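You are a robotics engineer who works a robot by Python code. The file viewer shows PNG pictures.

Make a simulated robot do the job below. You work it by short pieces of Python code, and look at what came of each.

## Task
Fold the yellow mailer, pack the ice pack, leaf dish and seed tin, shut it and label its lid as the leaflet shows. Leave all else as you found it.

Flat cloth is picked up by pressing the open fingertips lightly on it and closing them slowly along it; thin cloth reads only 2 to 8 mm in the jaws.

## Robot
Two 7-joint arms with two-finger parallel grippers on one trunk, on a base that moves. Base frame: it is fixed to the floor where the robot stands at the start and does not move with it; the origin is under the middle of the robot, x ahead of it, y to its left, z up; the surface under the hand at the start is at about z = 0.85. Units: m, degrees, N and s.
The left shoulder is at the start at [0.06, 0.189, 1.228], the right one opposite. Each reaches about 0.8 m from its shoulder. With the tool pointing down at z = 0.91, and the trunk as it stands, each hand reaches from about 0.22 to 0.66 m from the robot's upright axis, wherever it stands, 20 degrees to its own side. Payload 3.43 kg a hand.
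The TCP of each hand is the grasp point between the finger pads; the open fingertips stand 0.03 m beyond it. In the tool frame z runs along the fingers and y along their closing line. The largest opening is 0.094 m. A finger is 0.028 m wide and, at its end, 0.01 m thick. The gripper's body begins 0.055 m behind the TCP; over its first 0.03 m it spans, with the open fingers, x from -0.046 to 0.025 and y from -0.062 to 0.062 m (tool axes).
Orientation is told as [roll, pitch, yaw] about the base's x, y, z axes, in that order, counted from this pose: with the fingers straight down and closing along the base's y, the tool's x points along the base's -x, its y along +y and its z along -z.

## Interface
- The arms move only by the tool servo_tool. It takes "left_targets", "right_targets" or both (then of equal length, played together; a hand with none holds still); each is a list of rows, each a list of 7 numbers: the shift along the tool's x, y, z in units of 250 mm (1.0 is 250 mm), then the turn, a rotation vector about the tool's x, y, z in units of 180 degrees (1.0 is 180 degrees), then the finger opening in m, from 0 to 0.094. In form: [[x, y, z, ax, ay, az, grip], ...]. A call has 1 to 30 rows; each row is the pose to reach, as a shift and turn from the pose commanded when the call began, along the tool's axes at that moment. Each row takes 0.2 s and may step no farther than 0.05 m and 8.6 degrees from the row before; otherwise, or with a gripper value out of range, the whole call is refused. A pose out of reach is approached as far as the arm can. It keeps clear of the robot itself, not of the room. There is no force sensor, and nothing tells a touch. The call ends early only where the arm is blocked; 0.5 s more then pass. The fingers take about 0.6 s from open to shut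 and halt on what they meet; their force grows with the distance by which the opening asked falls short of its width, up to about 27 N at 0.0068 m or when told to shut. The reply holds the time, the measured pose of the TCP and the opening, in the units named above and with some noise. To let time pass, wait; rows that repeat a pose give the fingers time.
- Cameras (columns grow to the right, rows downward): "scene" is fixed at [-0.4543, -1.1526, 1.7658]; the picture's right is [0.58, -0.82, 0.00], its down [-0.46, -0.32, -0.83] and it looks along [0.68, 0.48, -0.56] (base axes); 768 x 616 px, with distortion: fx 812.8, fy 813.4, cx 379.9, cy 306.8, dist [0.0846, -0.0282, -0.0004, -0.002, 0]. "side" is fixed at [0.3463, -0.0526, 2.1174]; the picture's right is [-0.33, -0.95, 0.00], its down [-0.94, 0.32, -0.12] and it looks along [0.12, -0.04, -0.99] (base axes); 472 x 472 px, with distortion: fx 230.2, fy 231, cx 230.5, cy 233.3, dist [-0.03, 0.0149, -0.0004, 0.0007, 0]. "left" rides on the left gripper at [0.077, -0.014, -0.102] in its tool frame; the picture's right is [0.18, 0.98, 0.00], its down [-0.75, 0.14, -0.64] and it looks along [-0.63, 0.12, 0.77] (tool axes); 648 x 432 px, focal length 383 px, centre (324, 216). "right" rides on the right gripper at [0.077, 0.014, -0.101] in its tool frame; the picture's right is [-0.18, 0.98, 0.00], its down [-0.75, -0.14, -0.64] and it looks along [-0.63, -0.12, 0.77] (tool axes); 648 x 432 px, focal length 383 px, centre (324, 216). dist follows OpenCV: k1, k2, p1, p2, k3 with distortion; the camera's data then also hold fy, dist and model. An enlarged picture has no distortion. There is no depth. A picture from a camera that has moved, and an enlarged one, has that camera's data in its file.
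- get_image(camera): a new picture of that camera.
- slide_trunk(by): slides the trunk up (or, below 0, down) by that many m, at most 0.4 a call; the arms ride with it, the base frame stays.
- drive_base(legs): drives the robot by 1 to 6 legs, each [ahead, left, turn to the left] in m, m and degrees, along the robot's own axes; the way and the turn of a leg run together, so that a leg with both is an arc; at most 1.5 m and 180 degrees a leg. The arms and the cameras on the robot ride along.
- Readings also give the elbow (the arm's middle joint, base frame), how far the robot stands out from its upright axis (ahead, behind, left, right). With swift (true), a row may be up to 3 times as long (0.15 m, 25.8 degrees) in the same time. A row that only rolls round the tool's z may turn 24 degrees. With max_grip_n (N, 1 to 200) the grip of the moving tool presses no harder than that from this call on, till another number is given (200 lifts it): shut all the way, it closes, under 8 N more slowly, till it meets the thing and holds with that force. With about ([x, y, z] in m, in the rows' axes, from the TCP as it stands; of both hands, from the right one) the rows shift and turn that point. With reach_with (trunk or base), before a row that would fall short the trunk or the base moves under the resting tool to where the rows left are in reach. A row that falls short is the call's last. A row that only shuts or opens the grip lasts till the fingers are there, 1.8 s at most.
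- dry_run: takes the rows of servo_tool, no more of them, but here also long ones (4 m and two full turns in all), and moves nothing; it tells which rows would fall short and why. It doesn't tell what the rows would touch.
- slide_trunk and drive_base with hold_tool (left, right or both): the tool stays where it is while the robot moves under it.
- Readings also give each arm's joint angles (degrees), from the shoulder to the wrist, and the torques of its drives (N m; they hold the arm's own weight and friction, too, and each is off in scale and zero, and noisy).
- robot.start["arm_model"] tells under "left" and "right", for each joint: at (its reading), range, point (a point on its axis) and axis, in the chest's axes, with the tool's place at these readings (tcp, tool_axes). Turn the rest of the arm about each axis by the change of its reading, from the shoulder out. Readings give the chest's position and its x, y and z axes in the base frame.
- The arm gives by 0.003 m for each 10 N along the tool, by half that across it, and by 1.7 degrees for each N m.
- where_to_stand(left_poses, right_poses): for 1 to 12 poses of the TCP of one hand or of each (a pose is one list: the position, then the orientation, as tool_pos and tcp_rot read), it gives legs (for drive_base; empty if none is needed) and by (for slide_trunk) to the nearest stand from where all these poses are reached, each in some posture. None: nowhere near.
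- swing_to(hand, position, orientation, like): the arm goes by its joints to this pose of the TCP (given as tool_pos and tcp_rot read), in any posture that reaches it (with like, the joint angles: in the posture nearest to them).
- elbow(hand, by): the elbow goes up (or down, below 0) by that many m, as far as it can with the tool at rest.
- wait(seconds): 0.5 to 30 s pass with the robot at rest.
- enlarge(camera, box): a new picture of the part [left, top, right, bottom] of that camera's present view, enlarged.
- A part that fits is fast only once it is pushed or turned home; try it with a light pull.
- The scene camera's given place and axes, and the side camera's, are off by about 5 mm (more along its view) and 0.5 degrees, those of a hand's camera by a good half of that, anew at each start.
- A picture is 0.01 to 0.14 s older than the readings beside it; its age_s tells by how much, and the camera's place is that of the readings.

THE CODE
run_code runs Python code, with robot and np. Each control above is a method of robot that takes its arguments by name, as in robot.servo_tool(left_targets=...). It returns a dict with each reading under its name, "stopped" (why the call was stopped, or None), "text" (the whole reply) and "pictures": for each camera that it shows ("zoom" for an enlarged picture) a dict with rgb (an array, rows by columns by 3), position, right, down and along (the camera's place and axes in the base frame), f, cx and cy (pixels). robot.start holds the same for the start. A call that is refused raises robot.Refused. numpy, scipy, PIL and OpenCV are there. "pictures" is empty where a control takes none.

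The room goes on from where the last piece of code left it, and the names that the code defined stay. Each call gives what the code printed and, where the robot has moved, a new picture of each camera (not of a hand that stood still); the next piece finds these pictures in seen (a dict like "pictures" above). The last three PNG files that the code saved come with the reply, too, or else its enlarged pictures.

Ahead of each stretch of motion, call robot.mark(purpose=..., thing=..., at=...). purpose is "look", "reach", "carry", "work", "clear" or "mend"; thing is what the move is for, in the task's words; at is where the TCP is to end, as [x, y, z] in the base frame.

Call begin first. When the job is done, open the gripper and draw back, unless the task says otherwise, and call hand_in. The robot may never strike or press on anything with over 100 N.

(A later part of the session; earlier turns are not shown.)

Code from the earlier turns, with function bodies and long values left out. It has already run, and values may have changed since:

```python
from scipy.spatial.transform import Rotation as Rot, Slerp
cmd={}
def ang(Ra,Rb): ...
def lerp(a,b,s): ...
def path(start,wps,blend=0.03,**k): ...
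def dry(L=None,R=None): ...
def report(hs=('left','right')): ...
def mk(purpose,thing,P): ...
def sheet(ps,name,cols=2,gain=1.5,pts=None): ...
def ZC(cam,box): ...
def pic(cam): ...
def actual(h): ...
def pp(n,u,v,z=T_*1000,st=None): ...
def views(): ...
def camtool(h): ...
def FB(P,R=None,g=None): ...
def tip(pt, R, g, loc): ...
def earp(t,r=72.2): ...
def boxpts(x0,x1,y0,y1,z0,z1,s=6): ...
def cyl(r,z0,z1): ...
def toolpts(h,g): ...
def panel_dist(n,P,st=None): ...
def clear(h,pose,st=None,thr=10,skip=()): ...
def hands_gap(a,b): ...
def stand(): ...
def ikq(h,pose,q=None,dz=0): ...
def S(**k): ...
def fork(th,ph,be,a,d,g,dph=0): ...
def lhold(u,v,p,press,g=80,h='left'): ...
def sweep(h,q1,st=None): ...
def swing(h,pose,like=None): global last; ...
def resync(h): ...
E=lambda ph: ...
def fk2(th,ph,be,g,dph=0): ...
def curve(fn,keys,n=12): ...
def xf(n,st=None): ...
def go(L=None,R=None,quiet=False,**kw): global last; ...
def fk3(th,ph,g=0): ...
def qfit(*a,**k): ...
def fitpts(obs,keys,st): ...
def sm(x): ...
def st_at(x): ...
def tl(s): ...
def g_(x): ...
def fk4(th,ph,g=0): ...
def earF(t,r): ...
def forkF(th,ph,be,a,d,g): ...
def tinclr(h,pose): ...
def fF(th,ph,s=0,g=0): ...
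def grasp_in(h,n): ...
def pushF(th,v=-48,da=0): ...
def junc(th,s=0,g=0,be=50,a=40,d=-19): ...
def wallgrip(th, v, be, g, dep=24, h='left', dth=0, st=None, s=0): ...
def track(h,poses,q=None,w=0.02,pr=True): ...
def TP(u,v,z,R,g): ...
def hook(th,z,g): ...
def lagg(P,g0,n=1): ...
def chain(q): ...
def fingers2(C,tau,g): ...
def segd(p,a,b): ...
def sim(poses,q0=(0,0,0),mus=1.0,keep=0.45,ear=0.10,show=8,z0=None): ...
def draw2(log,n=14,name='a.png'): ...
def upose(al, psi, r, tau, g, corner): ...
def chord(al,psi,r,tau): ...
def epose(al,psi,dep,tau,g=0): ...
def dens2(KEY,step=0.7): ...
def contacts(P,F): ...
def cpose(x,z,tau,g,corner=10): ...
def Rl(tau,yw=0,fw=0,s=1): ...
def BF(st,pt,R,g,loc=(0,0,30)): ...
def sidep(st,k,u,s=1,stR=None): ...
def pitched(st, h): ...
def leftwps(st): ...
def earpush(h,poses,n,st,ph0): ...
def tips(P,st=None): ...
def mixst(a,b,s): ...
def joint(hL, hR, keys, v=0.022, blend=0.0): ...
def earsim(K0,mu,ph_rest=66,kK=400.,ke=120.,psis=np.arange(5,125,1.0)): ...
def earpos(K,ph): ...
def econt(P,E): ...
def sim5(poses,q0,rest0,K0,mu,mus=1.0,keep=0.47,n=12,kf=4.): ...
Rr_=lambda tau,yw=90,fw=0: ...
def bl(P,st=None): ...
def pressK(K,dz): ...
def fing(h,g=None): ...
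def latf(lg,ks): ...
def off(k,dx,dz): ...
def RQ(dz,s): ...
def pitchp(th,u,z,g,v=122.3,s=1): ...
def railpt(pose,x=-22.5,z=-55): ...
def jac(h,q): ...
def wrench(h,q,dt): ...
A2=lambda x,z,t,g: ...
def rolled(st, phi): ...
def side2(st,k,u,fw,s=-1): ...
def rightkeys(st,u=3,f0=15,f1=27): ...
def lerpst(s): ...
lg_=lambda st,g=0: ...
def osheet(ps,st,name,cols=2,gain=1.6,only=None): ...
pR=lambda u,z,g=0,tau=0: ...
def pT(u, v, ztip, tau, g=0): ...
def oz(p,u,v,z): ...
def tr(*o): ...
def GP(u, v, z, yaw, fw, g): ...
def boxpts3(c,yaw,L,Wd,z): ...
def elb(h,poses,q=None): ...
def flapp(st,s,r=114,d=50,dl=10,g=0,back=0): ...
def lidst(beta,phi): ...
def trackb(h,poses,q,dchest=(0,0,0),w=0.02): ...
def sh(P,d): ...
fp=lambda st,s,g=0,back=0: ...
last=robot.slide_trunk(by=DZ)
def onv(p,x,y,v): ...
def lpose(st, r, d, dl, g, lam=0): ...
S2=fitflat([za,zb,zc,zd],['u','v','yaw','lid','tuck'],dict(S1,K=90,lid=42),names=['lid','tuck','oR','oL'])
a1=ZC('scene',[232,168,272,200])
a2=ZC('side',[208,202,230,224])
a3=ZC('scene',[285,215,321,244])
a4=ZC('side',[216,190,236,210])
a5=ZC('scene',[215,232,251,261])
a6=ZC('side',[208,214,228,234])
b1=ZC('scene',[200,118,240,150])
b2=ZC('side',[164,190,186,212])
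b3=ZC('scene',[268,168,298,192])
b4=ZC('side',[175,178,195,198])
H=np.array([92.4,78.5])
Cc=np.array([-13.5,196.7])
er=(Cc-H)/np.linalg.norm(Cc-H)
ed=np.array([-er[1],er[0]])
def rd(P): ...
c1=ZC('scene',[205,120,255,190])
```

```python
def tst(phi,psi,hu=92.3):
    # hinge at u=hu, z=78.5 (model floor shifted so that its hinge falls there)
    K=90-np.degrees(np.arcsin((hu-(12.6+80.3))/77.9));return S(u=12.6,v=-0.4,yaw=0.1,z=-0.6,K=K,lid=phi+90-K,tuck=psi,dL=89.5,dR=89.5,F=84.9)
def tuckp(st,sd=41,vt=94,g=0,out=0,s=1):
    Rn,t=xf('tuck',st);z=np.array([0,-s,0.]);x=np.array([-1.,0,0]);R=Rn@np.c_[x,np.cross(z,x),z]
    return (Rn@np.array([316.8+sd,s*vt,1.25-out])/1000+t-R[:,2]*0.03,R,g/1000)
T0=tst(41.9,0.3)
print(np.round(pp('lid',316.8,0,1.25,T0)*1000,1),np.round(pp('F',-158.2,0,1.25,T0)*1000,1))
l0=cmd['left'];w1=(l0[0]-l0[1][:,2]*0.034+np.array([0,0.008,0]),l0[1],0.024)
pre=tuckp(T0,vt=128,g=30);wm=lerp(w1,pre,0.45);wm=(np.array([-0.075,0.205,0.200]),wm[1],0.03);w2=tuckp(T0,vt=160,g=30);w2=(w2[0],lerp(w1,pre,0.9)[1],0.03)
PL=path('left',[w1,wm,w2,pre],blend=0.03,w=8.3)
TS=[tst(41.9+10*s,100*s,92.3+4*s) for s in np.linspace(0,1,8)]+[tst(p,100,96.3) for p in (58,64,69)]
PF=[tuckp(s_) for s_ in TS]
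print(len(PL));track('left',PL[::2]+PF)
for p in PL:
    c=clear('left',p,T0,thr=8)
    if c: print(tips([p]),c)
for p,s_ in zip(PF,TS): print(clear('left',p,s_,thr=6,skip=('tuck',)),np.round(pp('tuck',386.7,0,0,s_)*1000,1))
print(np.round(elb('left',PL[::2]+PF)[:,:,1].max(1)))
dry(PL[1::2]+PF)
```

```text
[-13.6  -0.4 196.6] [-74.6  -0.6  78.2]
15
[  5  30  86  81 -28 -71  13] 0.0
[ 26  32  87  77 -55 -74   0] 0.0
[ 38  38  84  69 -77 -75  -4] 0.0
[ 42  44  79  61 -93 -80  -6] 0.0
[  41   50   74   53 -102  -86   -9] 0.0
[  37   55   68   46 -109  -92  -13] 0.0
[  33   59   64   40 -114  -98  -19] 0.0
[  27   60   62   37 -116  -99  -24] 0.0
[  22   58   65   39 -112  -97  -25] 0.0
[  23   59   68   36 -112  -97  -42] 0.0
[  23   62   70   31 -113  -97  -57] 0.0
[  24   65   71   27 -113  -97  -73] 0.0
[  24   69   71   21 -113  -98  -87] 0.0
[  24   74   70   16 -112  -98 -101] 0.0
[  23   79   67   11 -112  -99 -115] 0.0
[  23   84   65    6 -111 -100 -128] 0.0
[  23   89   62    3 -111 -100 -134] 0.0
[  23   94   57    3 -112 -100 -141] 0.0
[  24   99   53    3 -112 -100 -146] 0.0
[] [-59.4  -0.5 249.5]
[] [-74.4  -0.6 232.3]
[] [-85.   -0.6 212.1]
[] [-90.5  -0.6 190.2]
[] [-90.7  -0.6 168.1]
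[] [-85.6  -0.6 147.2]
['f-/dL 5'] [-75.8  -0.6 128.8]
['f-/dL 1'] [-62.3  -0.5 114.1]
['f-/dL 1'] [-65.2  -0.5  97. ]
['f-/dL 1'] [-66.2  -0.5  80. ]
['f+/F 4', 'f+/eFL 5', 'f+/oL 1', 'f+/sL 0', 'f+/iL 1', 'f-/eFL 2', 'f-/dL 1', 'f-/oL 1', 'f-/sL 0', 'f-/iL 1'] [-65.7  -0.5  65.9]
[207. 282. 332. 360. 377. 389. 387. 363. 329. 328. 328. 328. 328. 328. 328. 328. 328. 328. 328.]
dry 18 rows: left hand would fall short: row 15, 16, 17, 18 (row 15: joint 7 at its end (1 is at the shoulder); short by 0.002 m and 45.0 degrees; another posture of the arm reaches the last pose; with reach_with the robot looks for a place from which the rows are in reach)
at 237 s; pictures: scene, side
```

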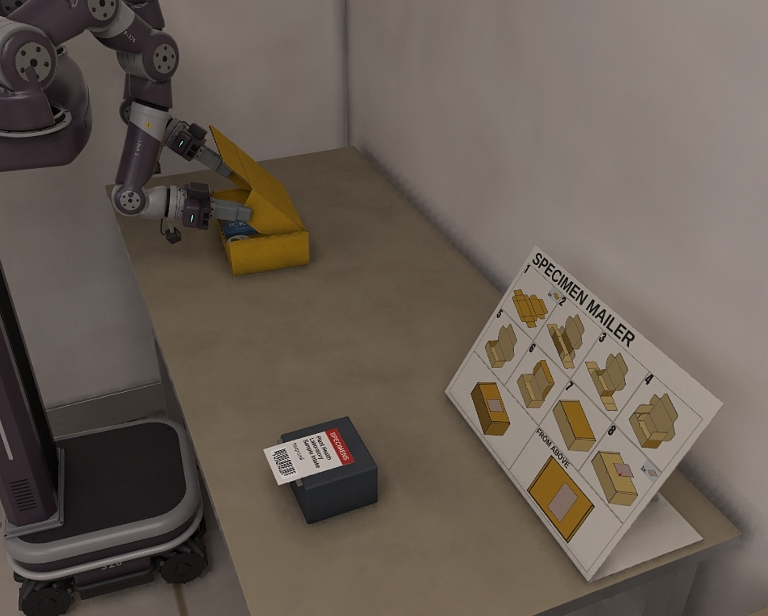

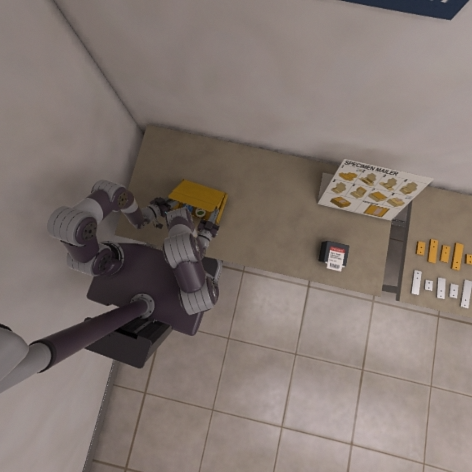

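```python
def rows(h,ps):
    P0,Q,_=cmd[h];out=[];prev=np.zeros(3)
    for p,R,g in ps:
        r=Rot.from_matrix(Q.T@R).as_rotvec();a=np.linalg.norm(r)
        if a>1e-6:
            r2=r*(a-2*np.pi)/a
            if np.linalg.norm(r2-prev)<np.linalg.norm(r-prev): r=r2
        prev=r;out.append([float(x) for x in np.r_[Q.T@(p-P0)/0.25,r/np.pi,min(0.094,max(0,g))]])
    return out
print([round(ang(cmd['left'][1],p[1])) for p in PL[1::2]+PF])
dry(PL[1::2]+PF)
def holdp(z,lean=17,u=76,g=0):
    # right fingertips over the right wall's top; inner corner of their end at v=-119.8, height z
    R=Rl(lean,90,0,-1);c=np.array([u,-119.8,z])/1000
    xin=R[:,0]*np.sign(R[1,0]);return (c-xin*0.014-R[:,2]*0.03,R,g/1000)
r0=cmd['right'];x1=(r0[0]-r0[1][:,2]*0.028+np.array([0,-0.003,0]),r0[1],0.022)
hp=holdp(100);xm=lerp(x1,hp,0.35);xm=(np.array([-0.060,-0.195,0.175]),xm[1],0.015);x2=lerp(x1,hp,0.85);x2=(np.array([0.060,-0.185,0.150]),x2[1],0.0)
PR=path('right',[x1,xm,x2,hp],blend=0.03,w=8.3)
print(len(PR));track('right',PR[::2]+[holdp(80)])
for p in PR+[holdp(84)]:
    c=clear('right',p,T0,thr=8)
    if c: print(tips([p]),c)
dry(R=PR+[holdp(80)])
```

```text
[8, 24, 39, 55, 70, 86, 102, 105, 116, 128, 141, 153, 166, 179, 168, 163, 158, 154]
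dry 18 rows: every row is in reach
15
[-38  66  59  86  40 -99  24] 0.0
[  -8   59   62   95    0 -104   -3] 0.0
[ 18  50  58 102 -30 -85 -26] 0.0
[ 22  46  50 103 -42 -64 -29] 0.0
[ 18  47  40  98 -53 -45 -23] 0.0
[ 14  54  26  94 -77 -30  -4] 0.0
[   8   65   10   88 -117  -25   31] 0.0
[   2   73    4   80 -143  -29   55] 0.0
[   2   76    4   77 -142  -28   54] 0.0
[(-47, -112, 139, 15)] ['f-/dR 1']
[(-53, -127, 145, 20)] ['f+/dR 7']
[(66, -133, 96, 0)] ['f+/lid 5', 'f+/dR 4', 'f-/lid 5', 'f-/dR 4']
[(66, -133, 80, 0)] ['f+/lid 8', 'f+/dR 4', 'f+/oR 3', 'f+/sR 2', 'f+/iR 4', 'f-/K 7', 'f-/lid 5', 'f-/eKR 7', 'f-/dR 4', 'f-/oR 3', 'f-/sR 2', 'f-/iR 4']
dry 16 rows: every row is in reach
at 237 s; pictures: scene, side
```

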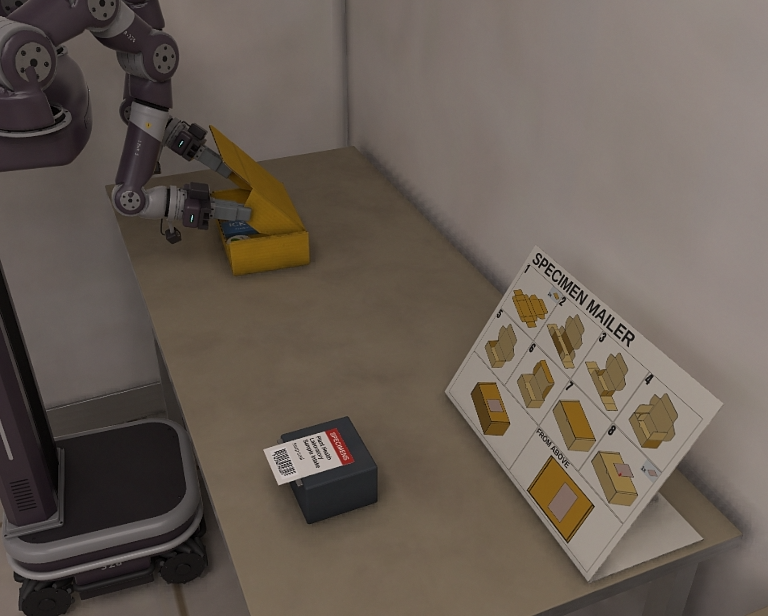

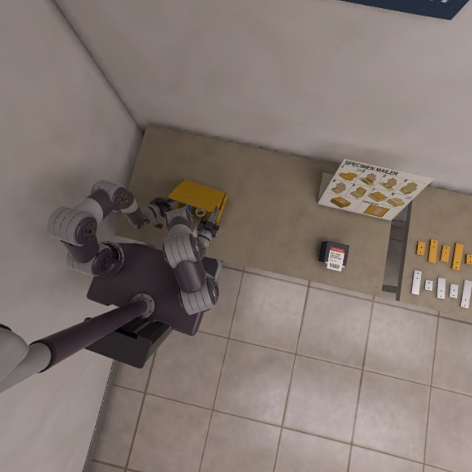

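```python
PL=path('left',[w1,wm,w2,pre],blend=0.025,w=8.3)
print(tips(PL))
mk('reach','mailer lid: tuck',tuckp(T0)[0])
go(PL)
za=ZC('scene',[170,90,350,290]);zb=ZC('side',[140,150,255,245]);pl=pic('left');pr=pic('right')
osheet([za,zb,pl,pr],T0,'o.png',only=['dL','dR','tuck','lid','K','oL','oR','F'])
```

```text
[(-49, 114, 145, 23), (-58, 131, 159, 25), (-60, 141, 167, 26), (-61, 151, 174, 27), (-62, 161, 181, 28), (-63, 169, 188, 29), (-62, 173, 194, 29), (-61, 174, 201, 30), (-58, 173, 206, 30), (-56, 170, 212, 30), (-53, 166, 217, 30), (-50, 161, 222, 30), (-49, 154, 226, 30), (-50, 137, 227, 30), (-51, 128, 227, 30)]
t 240.5 chest [-433.6    0.2  510.8]
left cmd [-41.4 157.5 227. ] err [ 0.5 -0.  -0.4] rot [-0.   0.2 -0.1] gap 0.0296 q [27.3, 62.2, 60.0, 38.6, -116.3, -98.8, -25.0] tq [0.33, -15.13, -6.39, -2.0, 0.26, -1.01, -0.17]
at 241 s; pictures: scene, left, side, o.png
```

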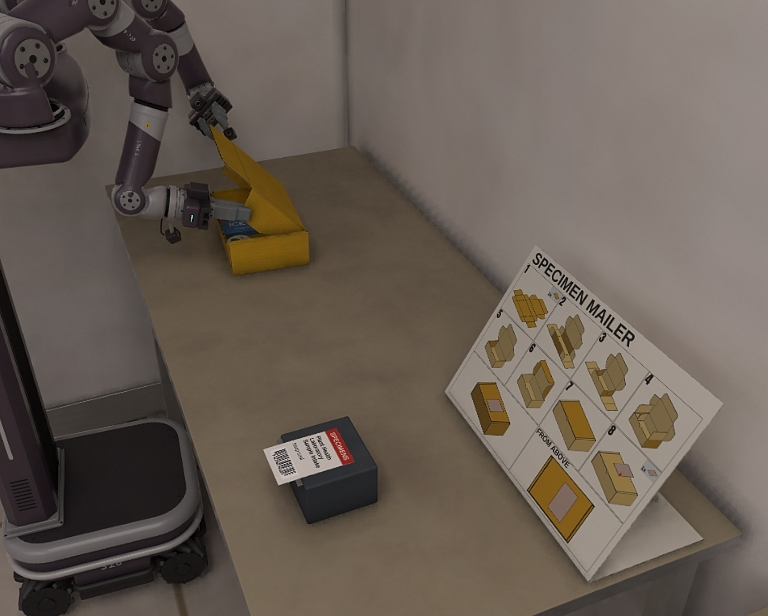

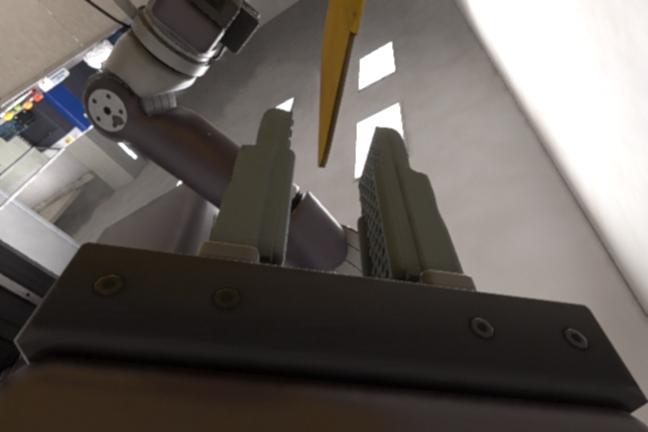

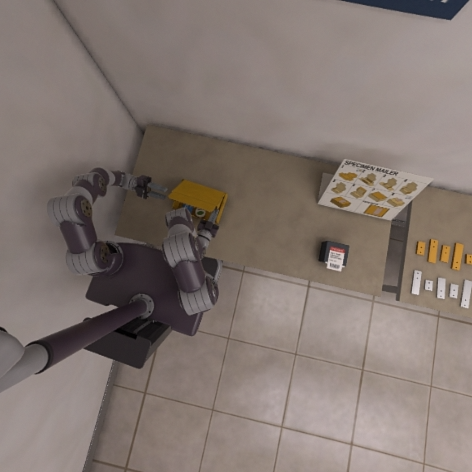

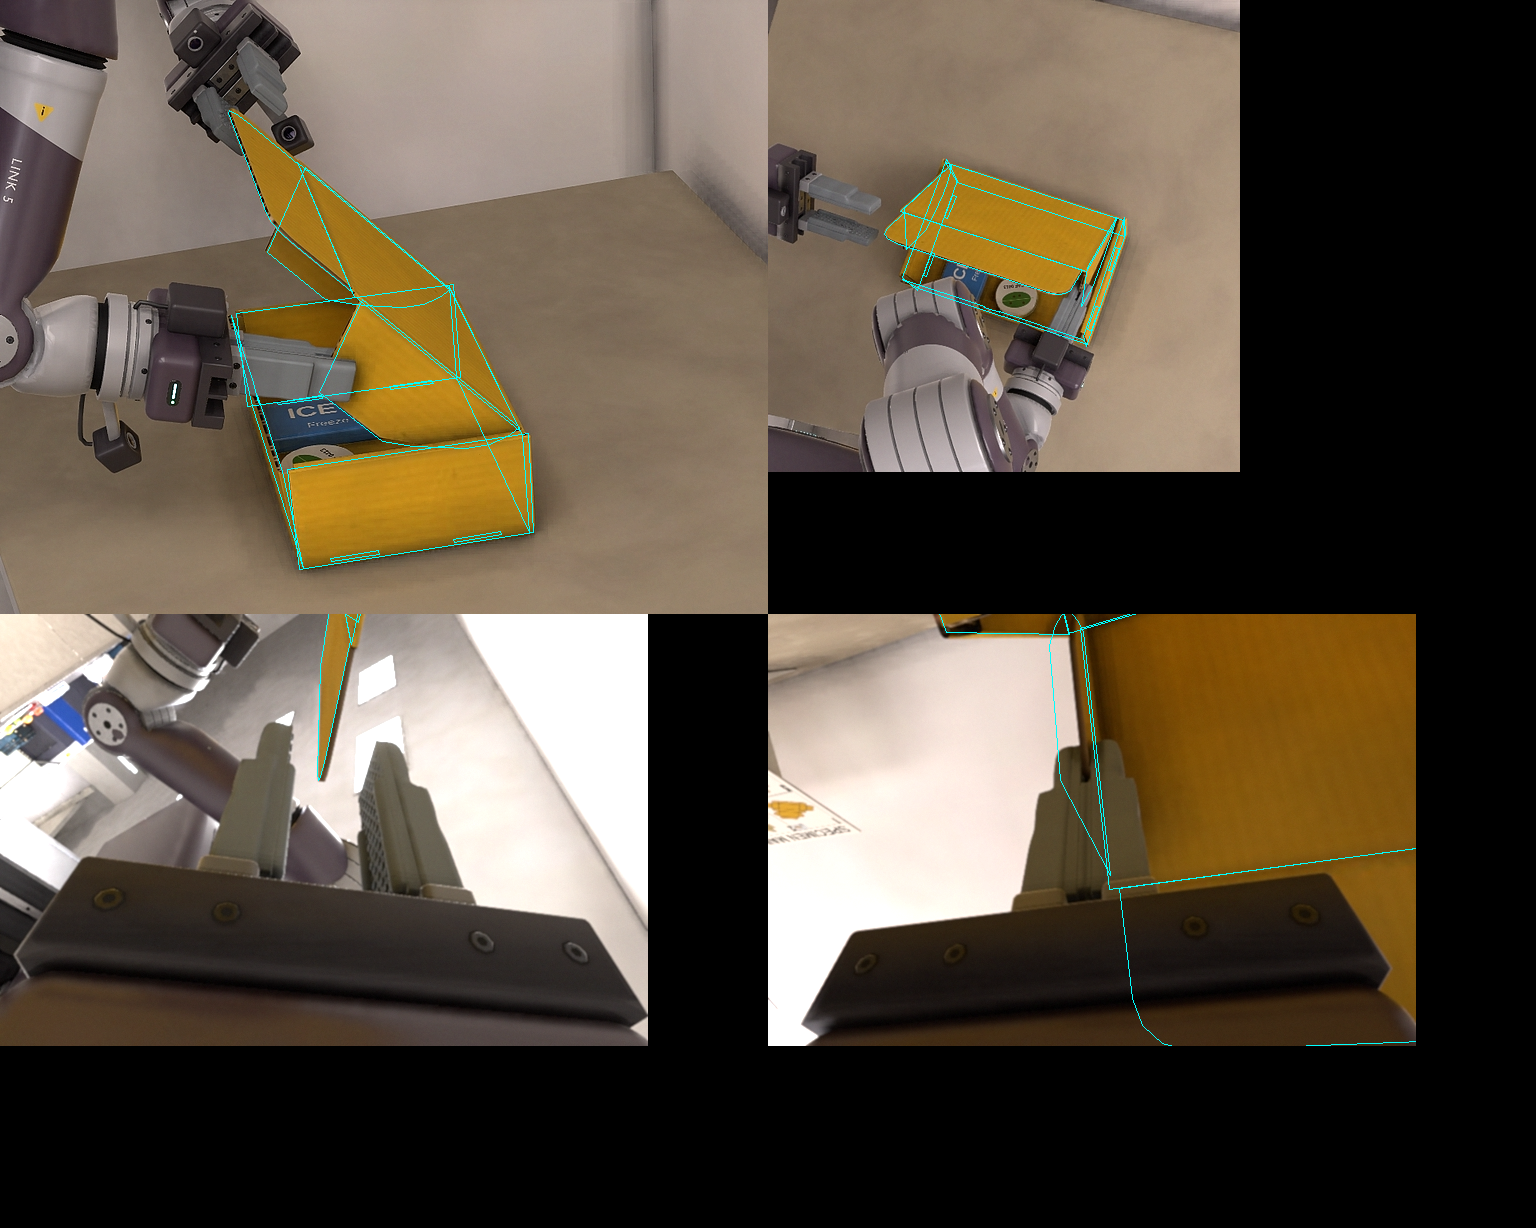

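```python
tk=lambda st,g=0,out=0,vt=93.5:tuckp(st,sd=40.5,vt=vt,g=g,out=out)
PL=path('left',[tk(T0,18)],v=0.02);PL+=[tk(T0,0)]
go(PL)
assert last['left_finger_gap']<0.005
r0=cmd['right'];x0=(r0[0]+np.array([0,-0.002,0]),r0[1],0.020)
x1=(r0[0]-r0[1][:,2]*0.040+np.array([0,-0.006,0]),r0[1],0.022)
hp=holdp(96);xm=lerp(x1,hp,0.3);xm=(np.array([-0.075,-0.190,0.175]),xm[1],0.015);x2=lerp(x1,hp,0.85);x2=(np.array([0.060,-0.185,0.150]),x2[1],0.0)
PR=[x0]+path(x0,[x1,xm,x2,hp],blend=0.018,w=8.3)
for p in PR:
    c=clear('right',p,T0,thr=7)
    if c: print(tips([p]),c)
assert dry(R=PR)
mk('reach','yellow mailer: right wall top',holdp(80)[0])
go(R=PR)
za=ZC('scene',[170,90,350,290]);zb=ZC('side',[140,150,255,245]);pl=pic('left');pr=pic('right')
osheet([za,zb,pl,pr],T0,'o.png',only=['dL','dR','tuck','lid','K','oL','oR','F','sR'])
```

```text
t 242.8 chest [-433.4    0.1  510.8]
left cmd [-41.  123.  226.6] err [2.8 0.1 0.5] rot [-0.   0.2 -0.1] gap 0.0023 q [22.2, 60.3, 62.0, 40.6, -111.7, -96.4, -26.3] tq [0.02, -14.89, -6.74, -2.07, 0.06, -1.32, -0.2]
[(-29, -112, 134, 20)] ['f-/dR 3']
[(66, -133, 92, 0)] ['f+/lid 5', 'f+/dR 4', 'f-/lid 5', 'f-/dR 4']
dry 16 rows: every row is in reach
t 246.6 chest [-434.3   -0.8  511.3]
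right cmd [  76.  -142.   120.6] err [ 3.5 -0.8 -2.2] rot [ 0.   0.1 -0.1] gap 0.0 q [1.9, 77.0, -0.9, 81.1, -142.1, -28.6, 54.0] tq [0.63, -16.76, -8.69, -2.38, -0.11, -0.26, 0.08]
at 247 s; pictures: scene, right, left, side, o.png
```

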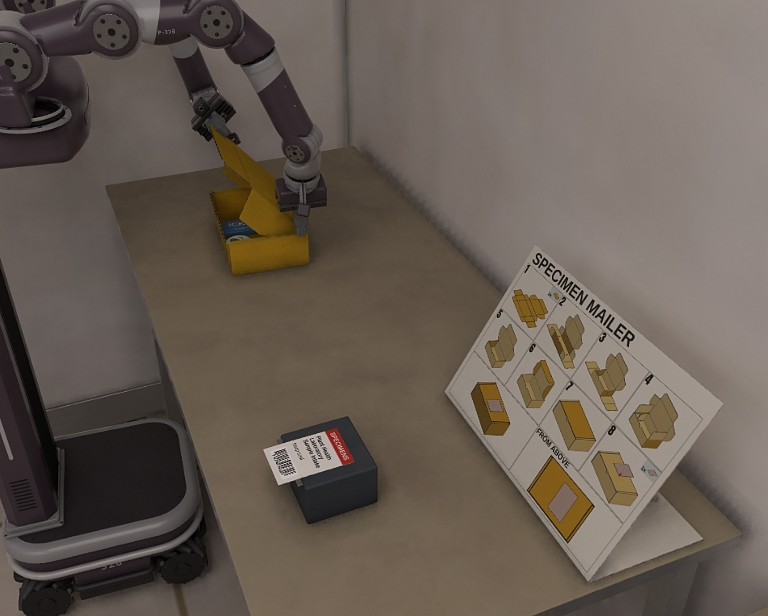

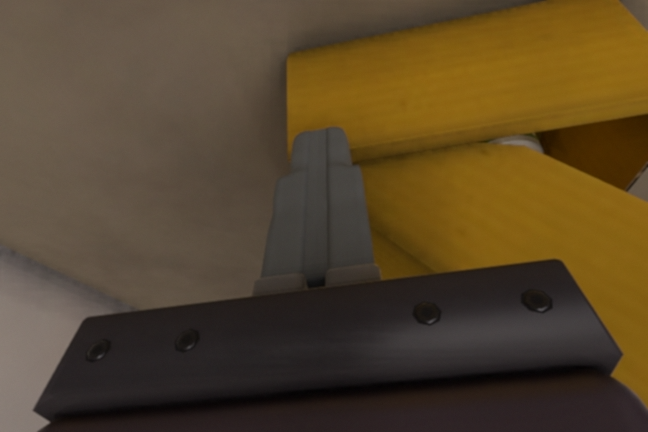

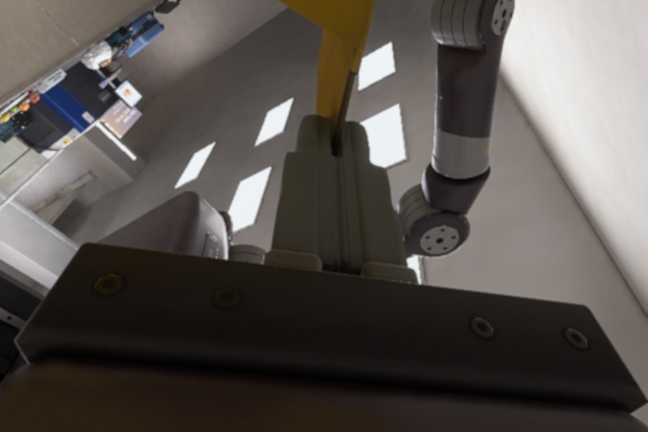

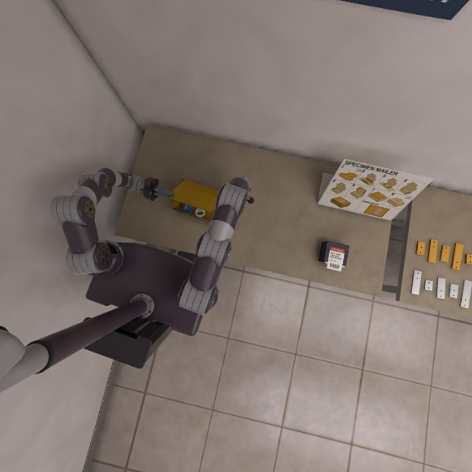

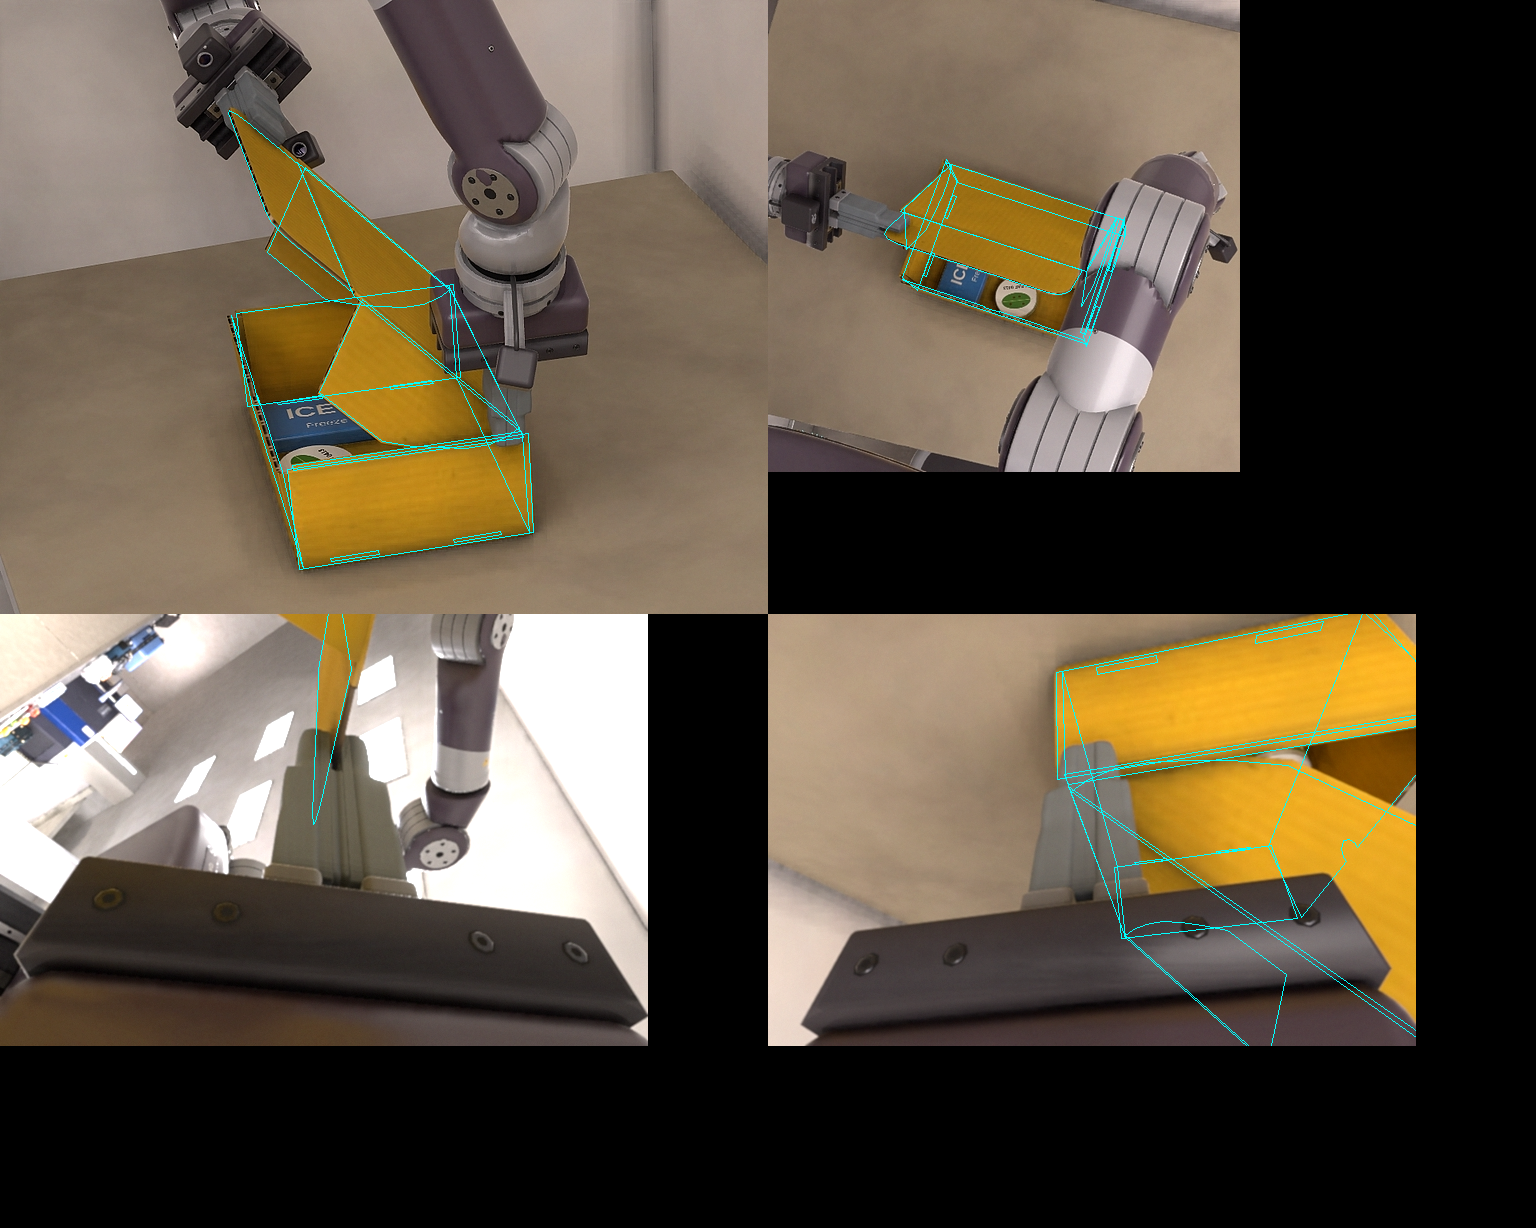

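```python
print(np.round(actual('right')*1000,1),np.round(cmd['right'][0]*1000,1))
tqr=np.array(last['right_joint torques'])
PR=sh([holdp(87),holdp(81),holdp(78)],[-0.001,0.001,0])
go(R=PR)
print(wrench('right',last['right_joint angles'],np.array(last['right_joint torques'])-tqr))
z1=ZC('scene',[280,212,325,248]);pr=pic('right');sheet([z1,pr],'o.png',gain=1.9)
```

```text
[  78.4 -142.9  119. ] [  76.  -142.   120.6]
t 247.3 chest [-435.2    0.3  512.1]
right cmd [  75.  -141.   102.6] err [ 3.1 -0.1  2.9] rot [ 0.4 -0.  -0.2] gap 0.0 q [1.8, 79.2, -0.6, 79.1, -140.9, -28.4, 53.0] tq [1.14, -11.25, -6.32, -1.45, -0.32, 0.85, 0.03]
(array([-3.2,  0.9, 14.3]), array([ 0.03, -0.11, -0.04]), array([ 0.  ,  0.27, -0.55,  0.32,  0.04,  0.03, -0.05]))
at 247 s; pictures: scene, right, side, o.png
```

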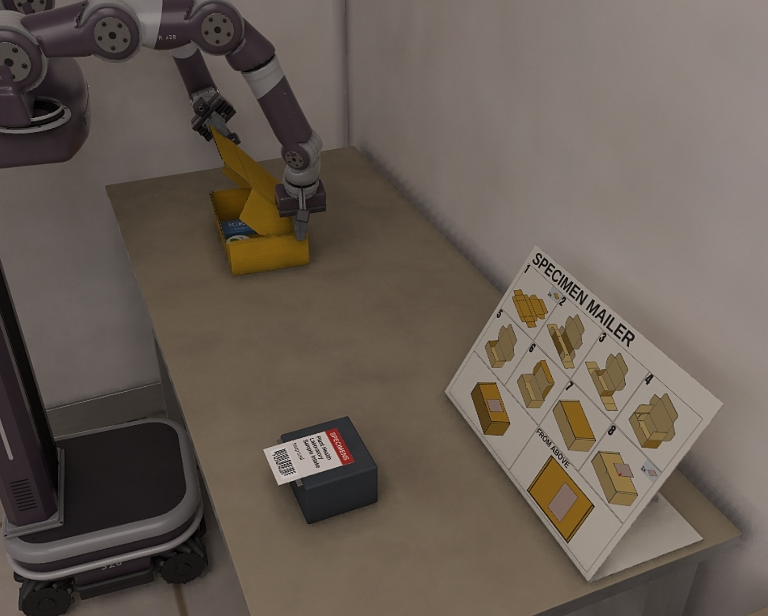

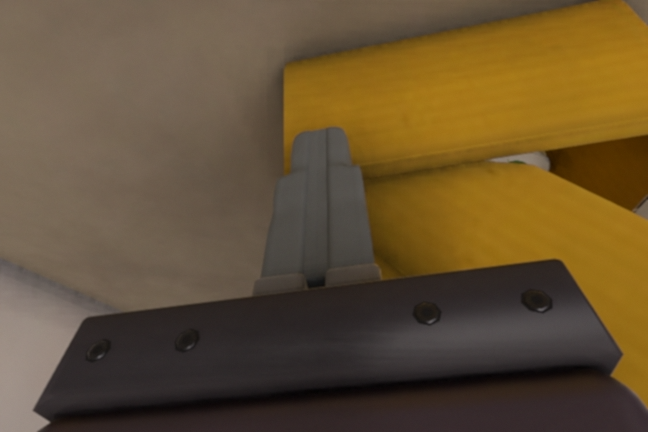

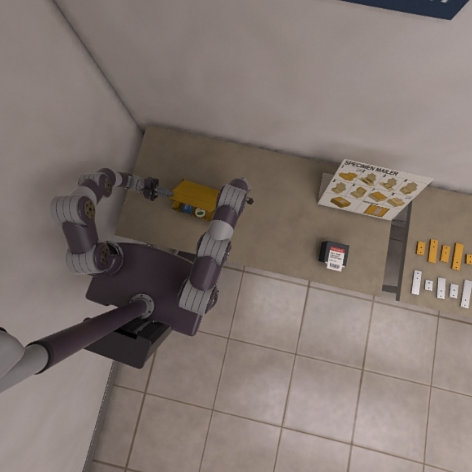

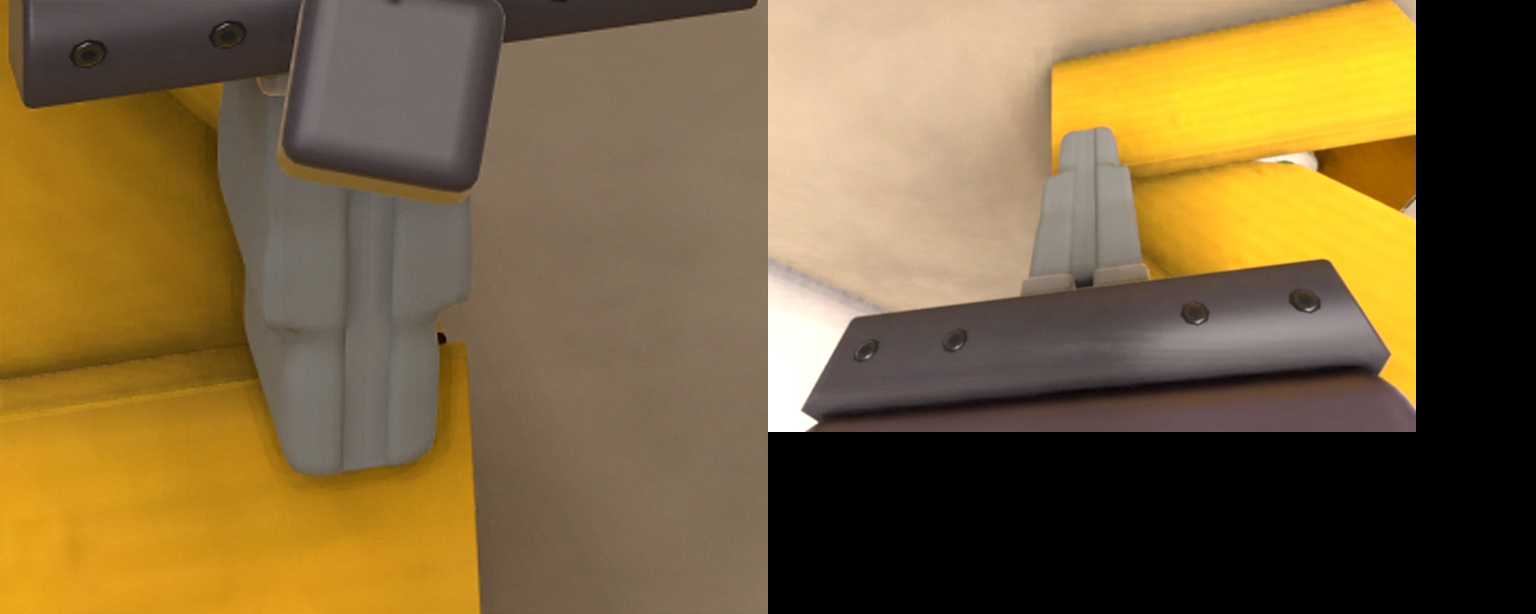

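```python
wt=np.array([.5,.9]+[1]*13+[.6,.3]);s=np.cumsum(wt)/wt.sum()
tot=s*(100+60-41.9)
def split(a):
    # share of the whole turn that goes to the lid
    f=a/118.1;phi=41.9+10*f+8.1*np.clip((f-0.8)/0.2,0,1)**1.5;return phi,a-(phi-41.9)
TS=[]
for a in tot:
    phi,psi=split(a);TS.append(tst(phi,psi+0.3*(1-psi/100),92.3+3.5*min(1,psi/100)))
PF=[tk(s_) for s_ in TS]
print([tuple(np.round(split(a)).astype(int).tolist()) for a in tot])
assert dry(PF)
mk('work','mailer lid: tuck',PF[-1][0])
go(PF);report(['right'])
T1=TS[-1]
za=ZC('scene',[195,140,325,285]);zb=ZC('side',[160,170,240,235]);pl=pic('left');pr=pic('right')
osheet([za,zb,pl,pr],T1,'o.png',only=['dL','dR','tuck','lid','K','oL','oR','F'])
z1=ZC('scene',[205,185,265,255]);sheet([z1,pl],'o2.png',gain=2)
```

```text
[(42, 4), (43, 10), (43, 17), (44, 24), (45, 31), (45, 38), (46, 45), (47, 52), (47, 59), (48, 66), (49, 73), (49, 81), (50, 88), (53, 93), (56, 97), (59, 99), (60, 100)]
dry 17 rows: every row is in reach
t 251.1 chest [-436.1    0.5  508.5]
left cmd [-55.2 123.  118.6] err [-0.3  1.3  0.6] rot [-0.2 -0.1 -0.3] gap 0.0023 q [23.4, 90.2, 53.8, 15.4, -112.4, -98.3, -141.1] tq [-1.28, -13.86, -5.03, -3.1, 1.07, -0.41, -0.44]
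right cmd [  75.  -141.   102.6] err [3.7 0.6 3.8] rot [ 0.3 -0.1 -0.2] gap 0.0 q [1.9, 81.9, -7.0, 82.9, -140.8, -28.2, 52.8] tq [-0.32, -12.63, -5.92, -1.51, -0.19, 0.26, 0.06]
at 251 s; pictures: scene, left, side, o.png, o2.png
```

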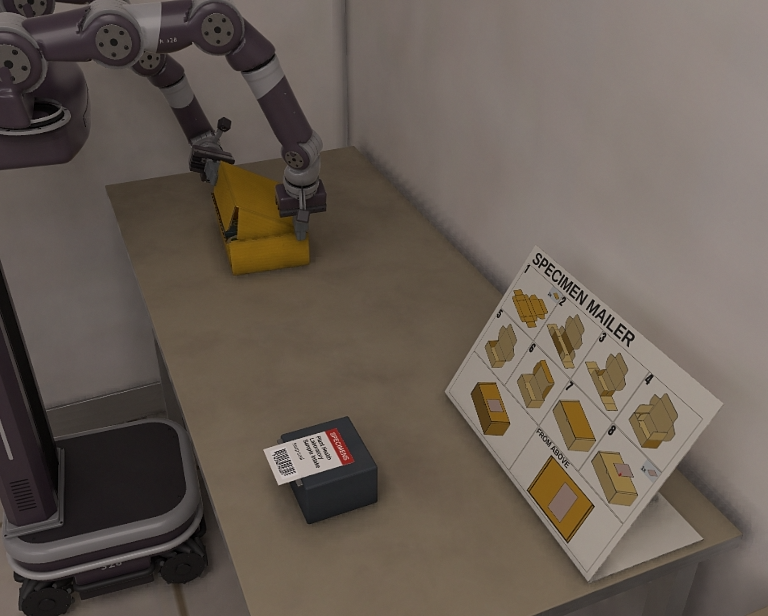

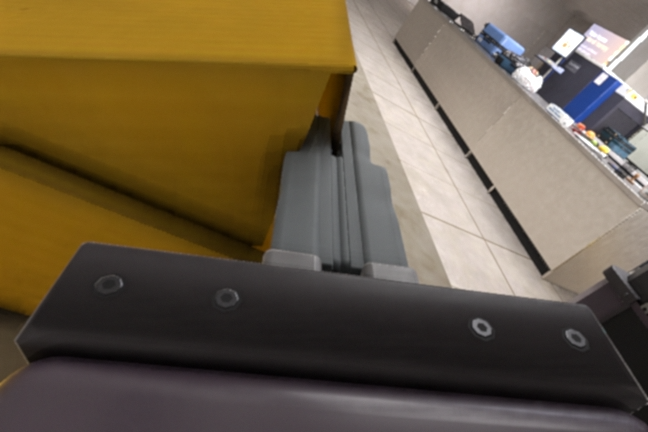

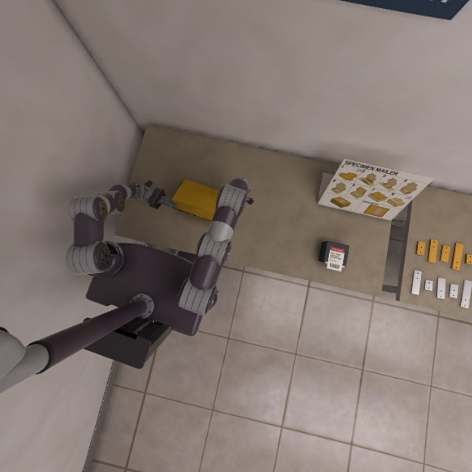

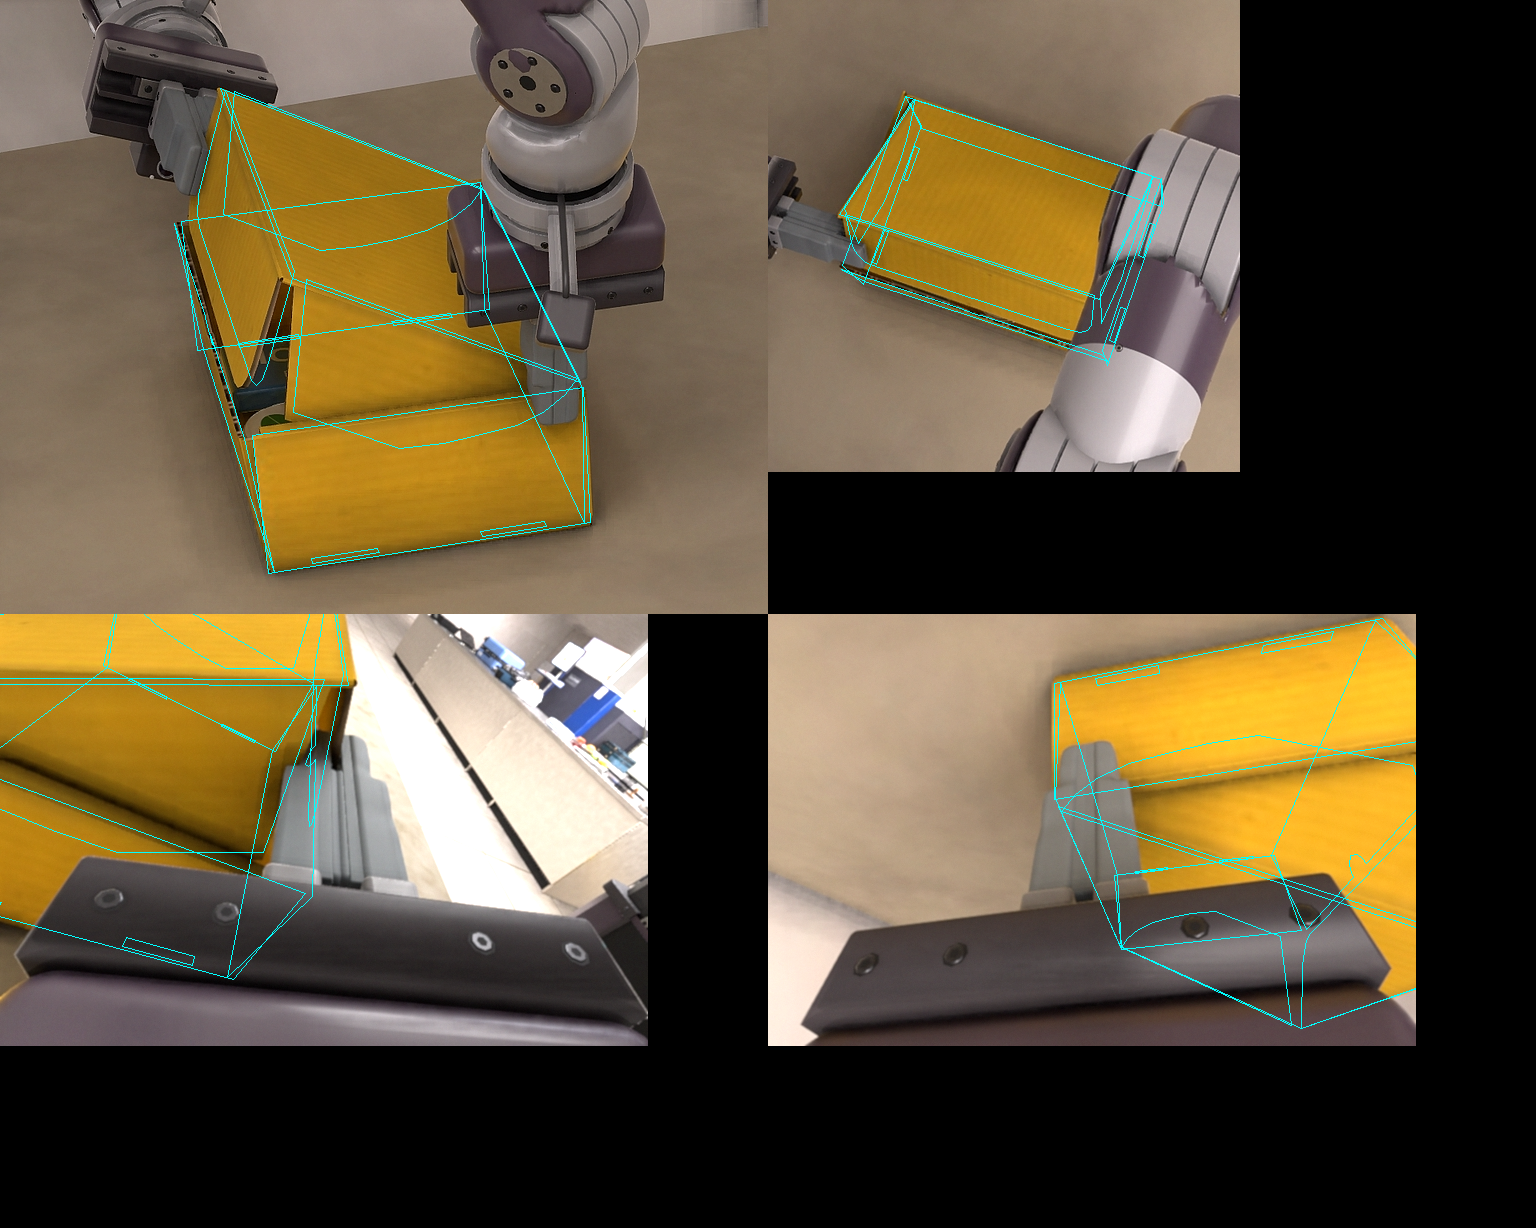

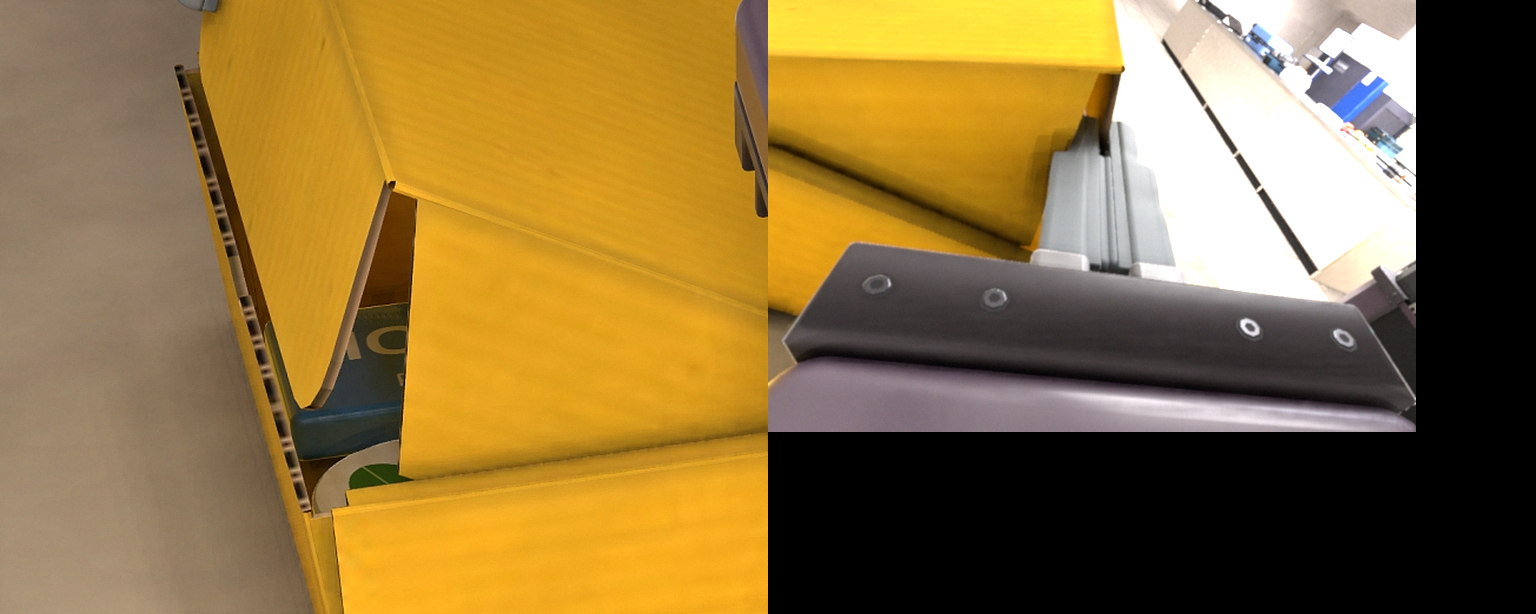

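```python
z2=ZC('side',[168,200,222,228]);z3=ZC('scene',[208,178,238,202]);z4=ZC('scene',[218,222,248,252])
sheet([z2,z3,z4],'o2.png',gain=2)
print('crease R',onv(z1,392,185,-115),'tip R',onv(z1,305,408,-92),'front top R',onv(z1,307,510,-121.5),'front top L',onv(z1,180,68,121.4),'side front top',onv(z1,334,508,-126.4))
```

```text
crease R [ -46.5 -115.   156.3] tip R [-69.8 -92.   89.8] front top R [ -74.9 -121.5   79. ] front top L [-71.2 121.4  78.5] side front top [ -69.1 -126.4   81.2]
at 251 s; pictures: o2.png
```

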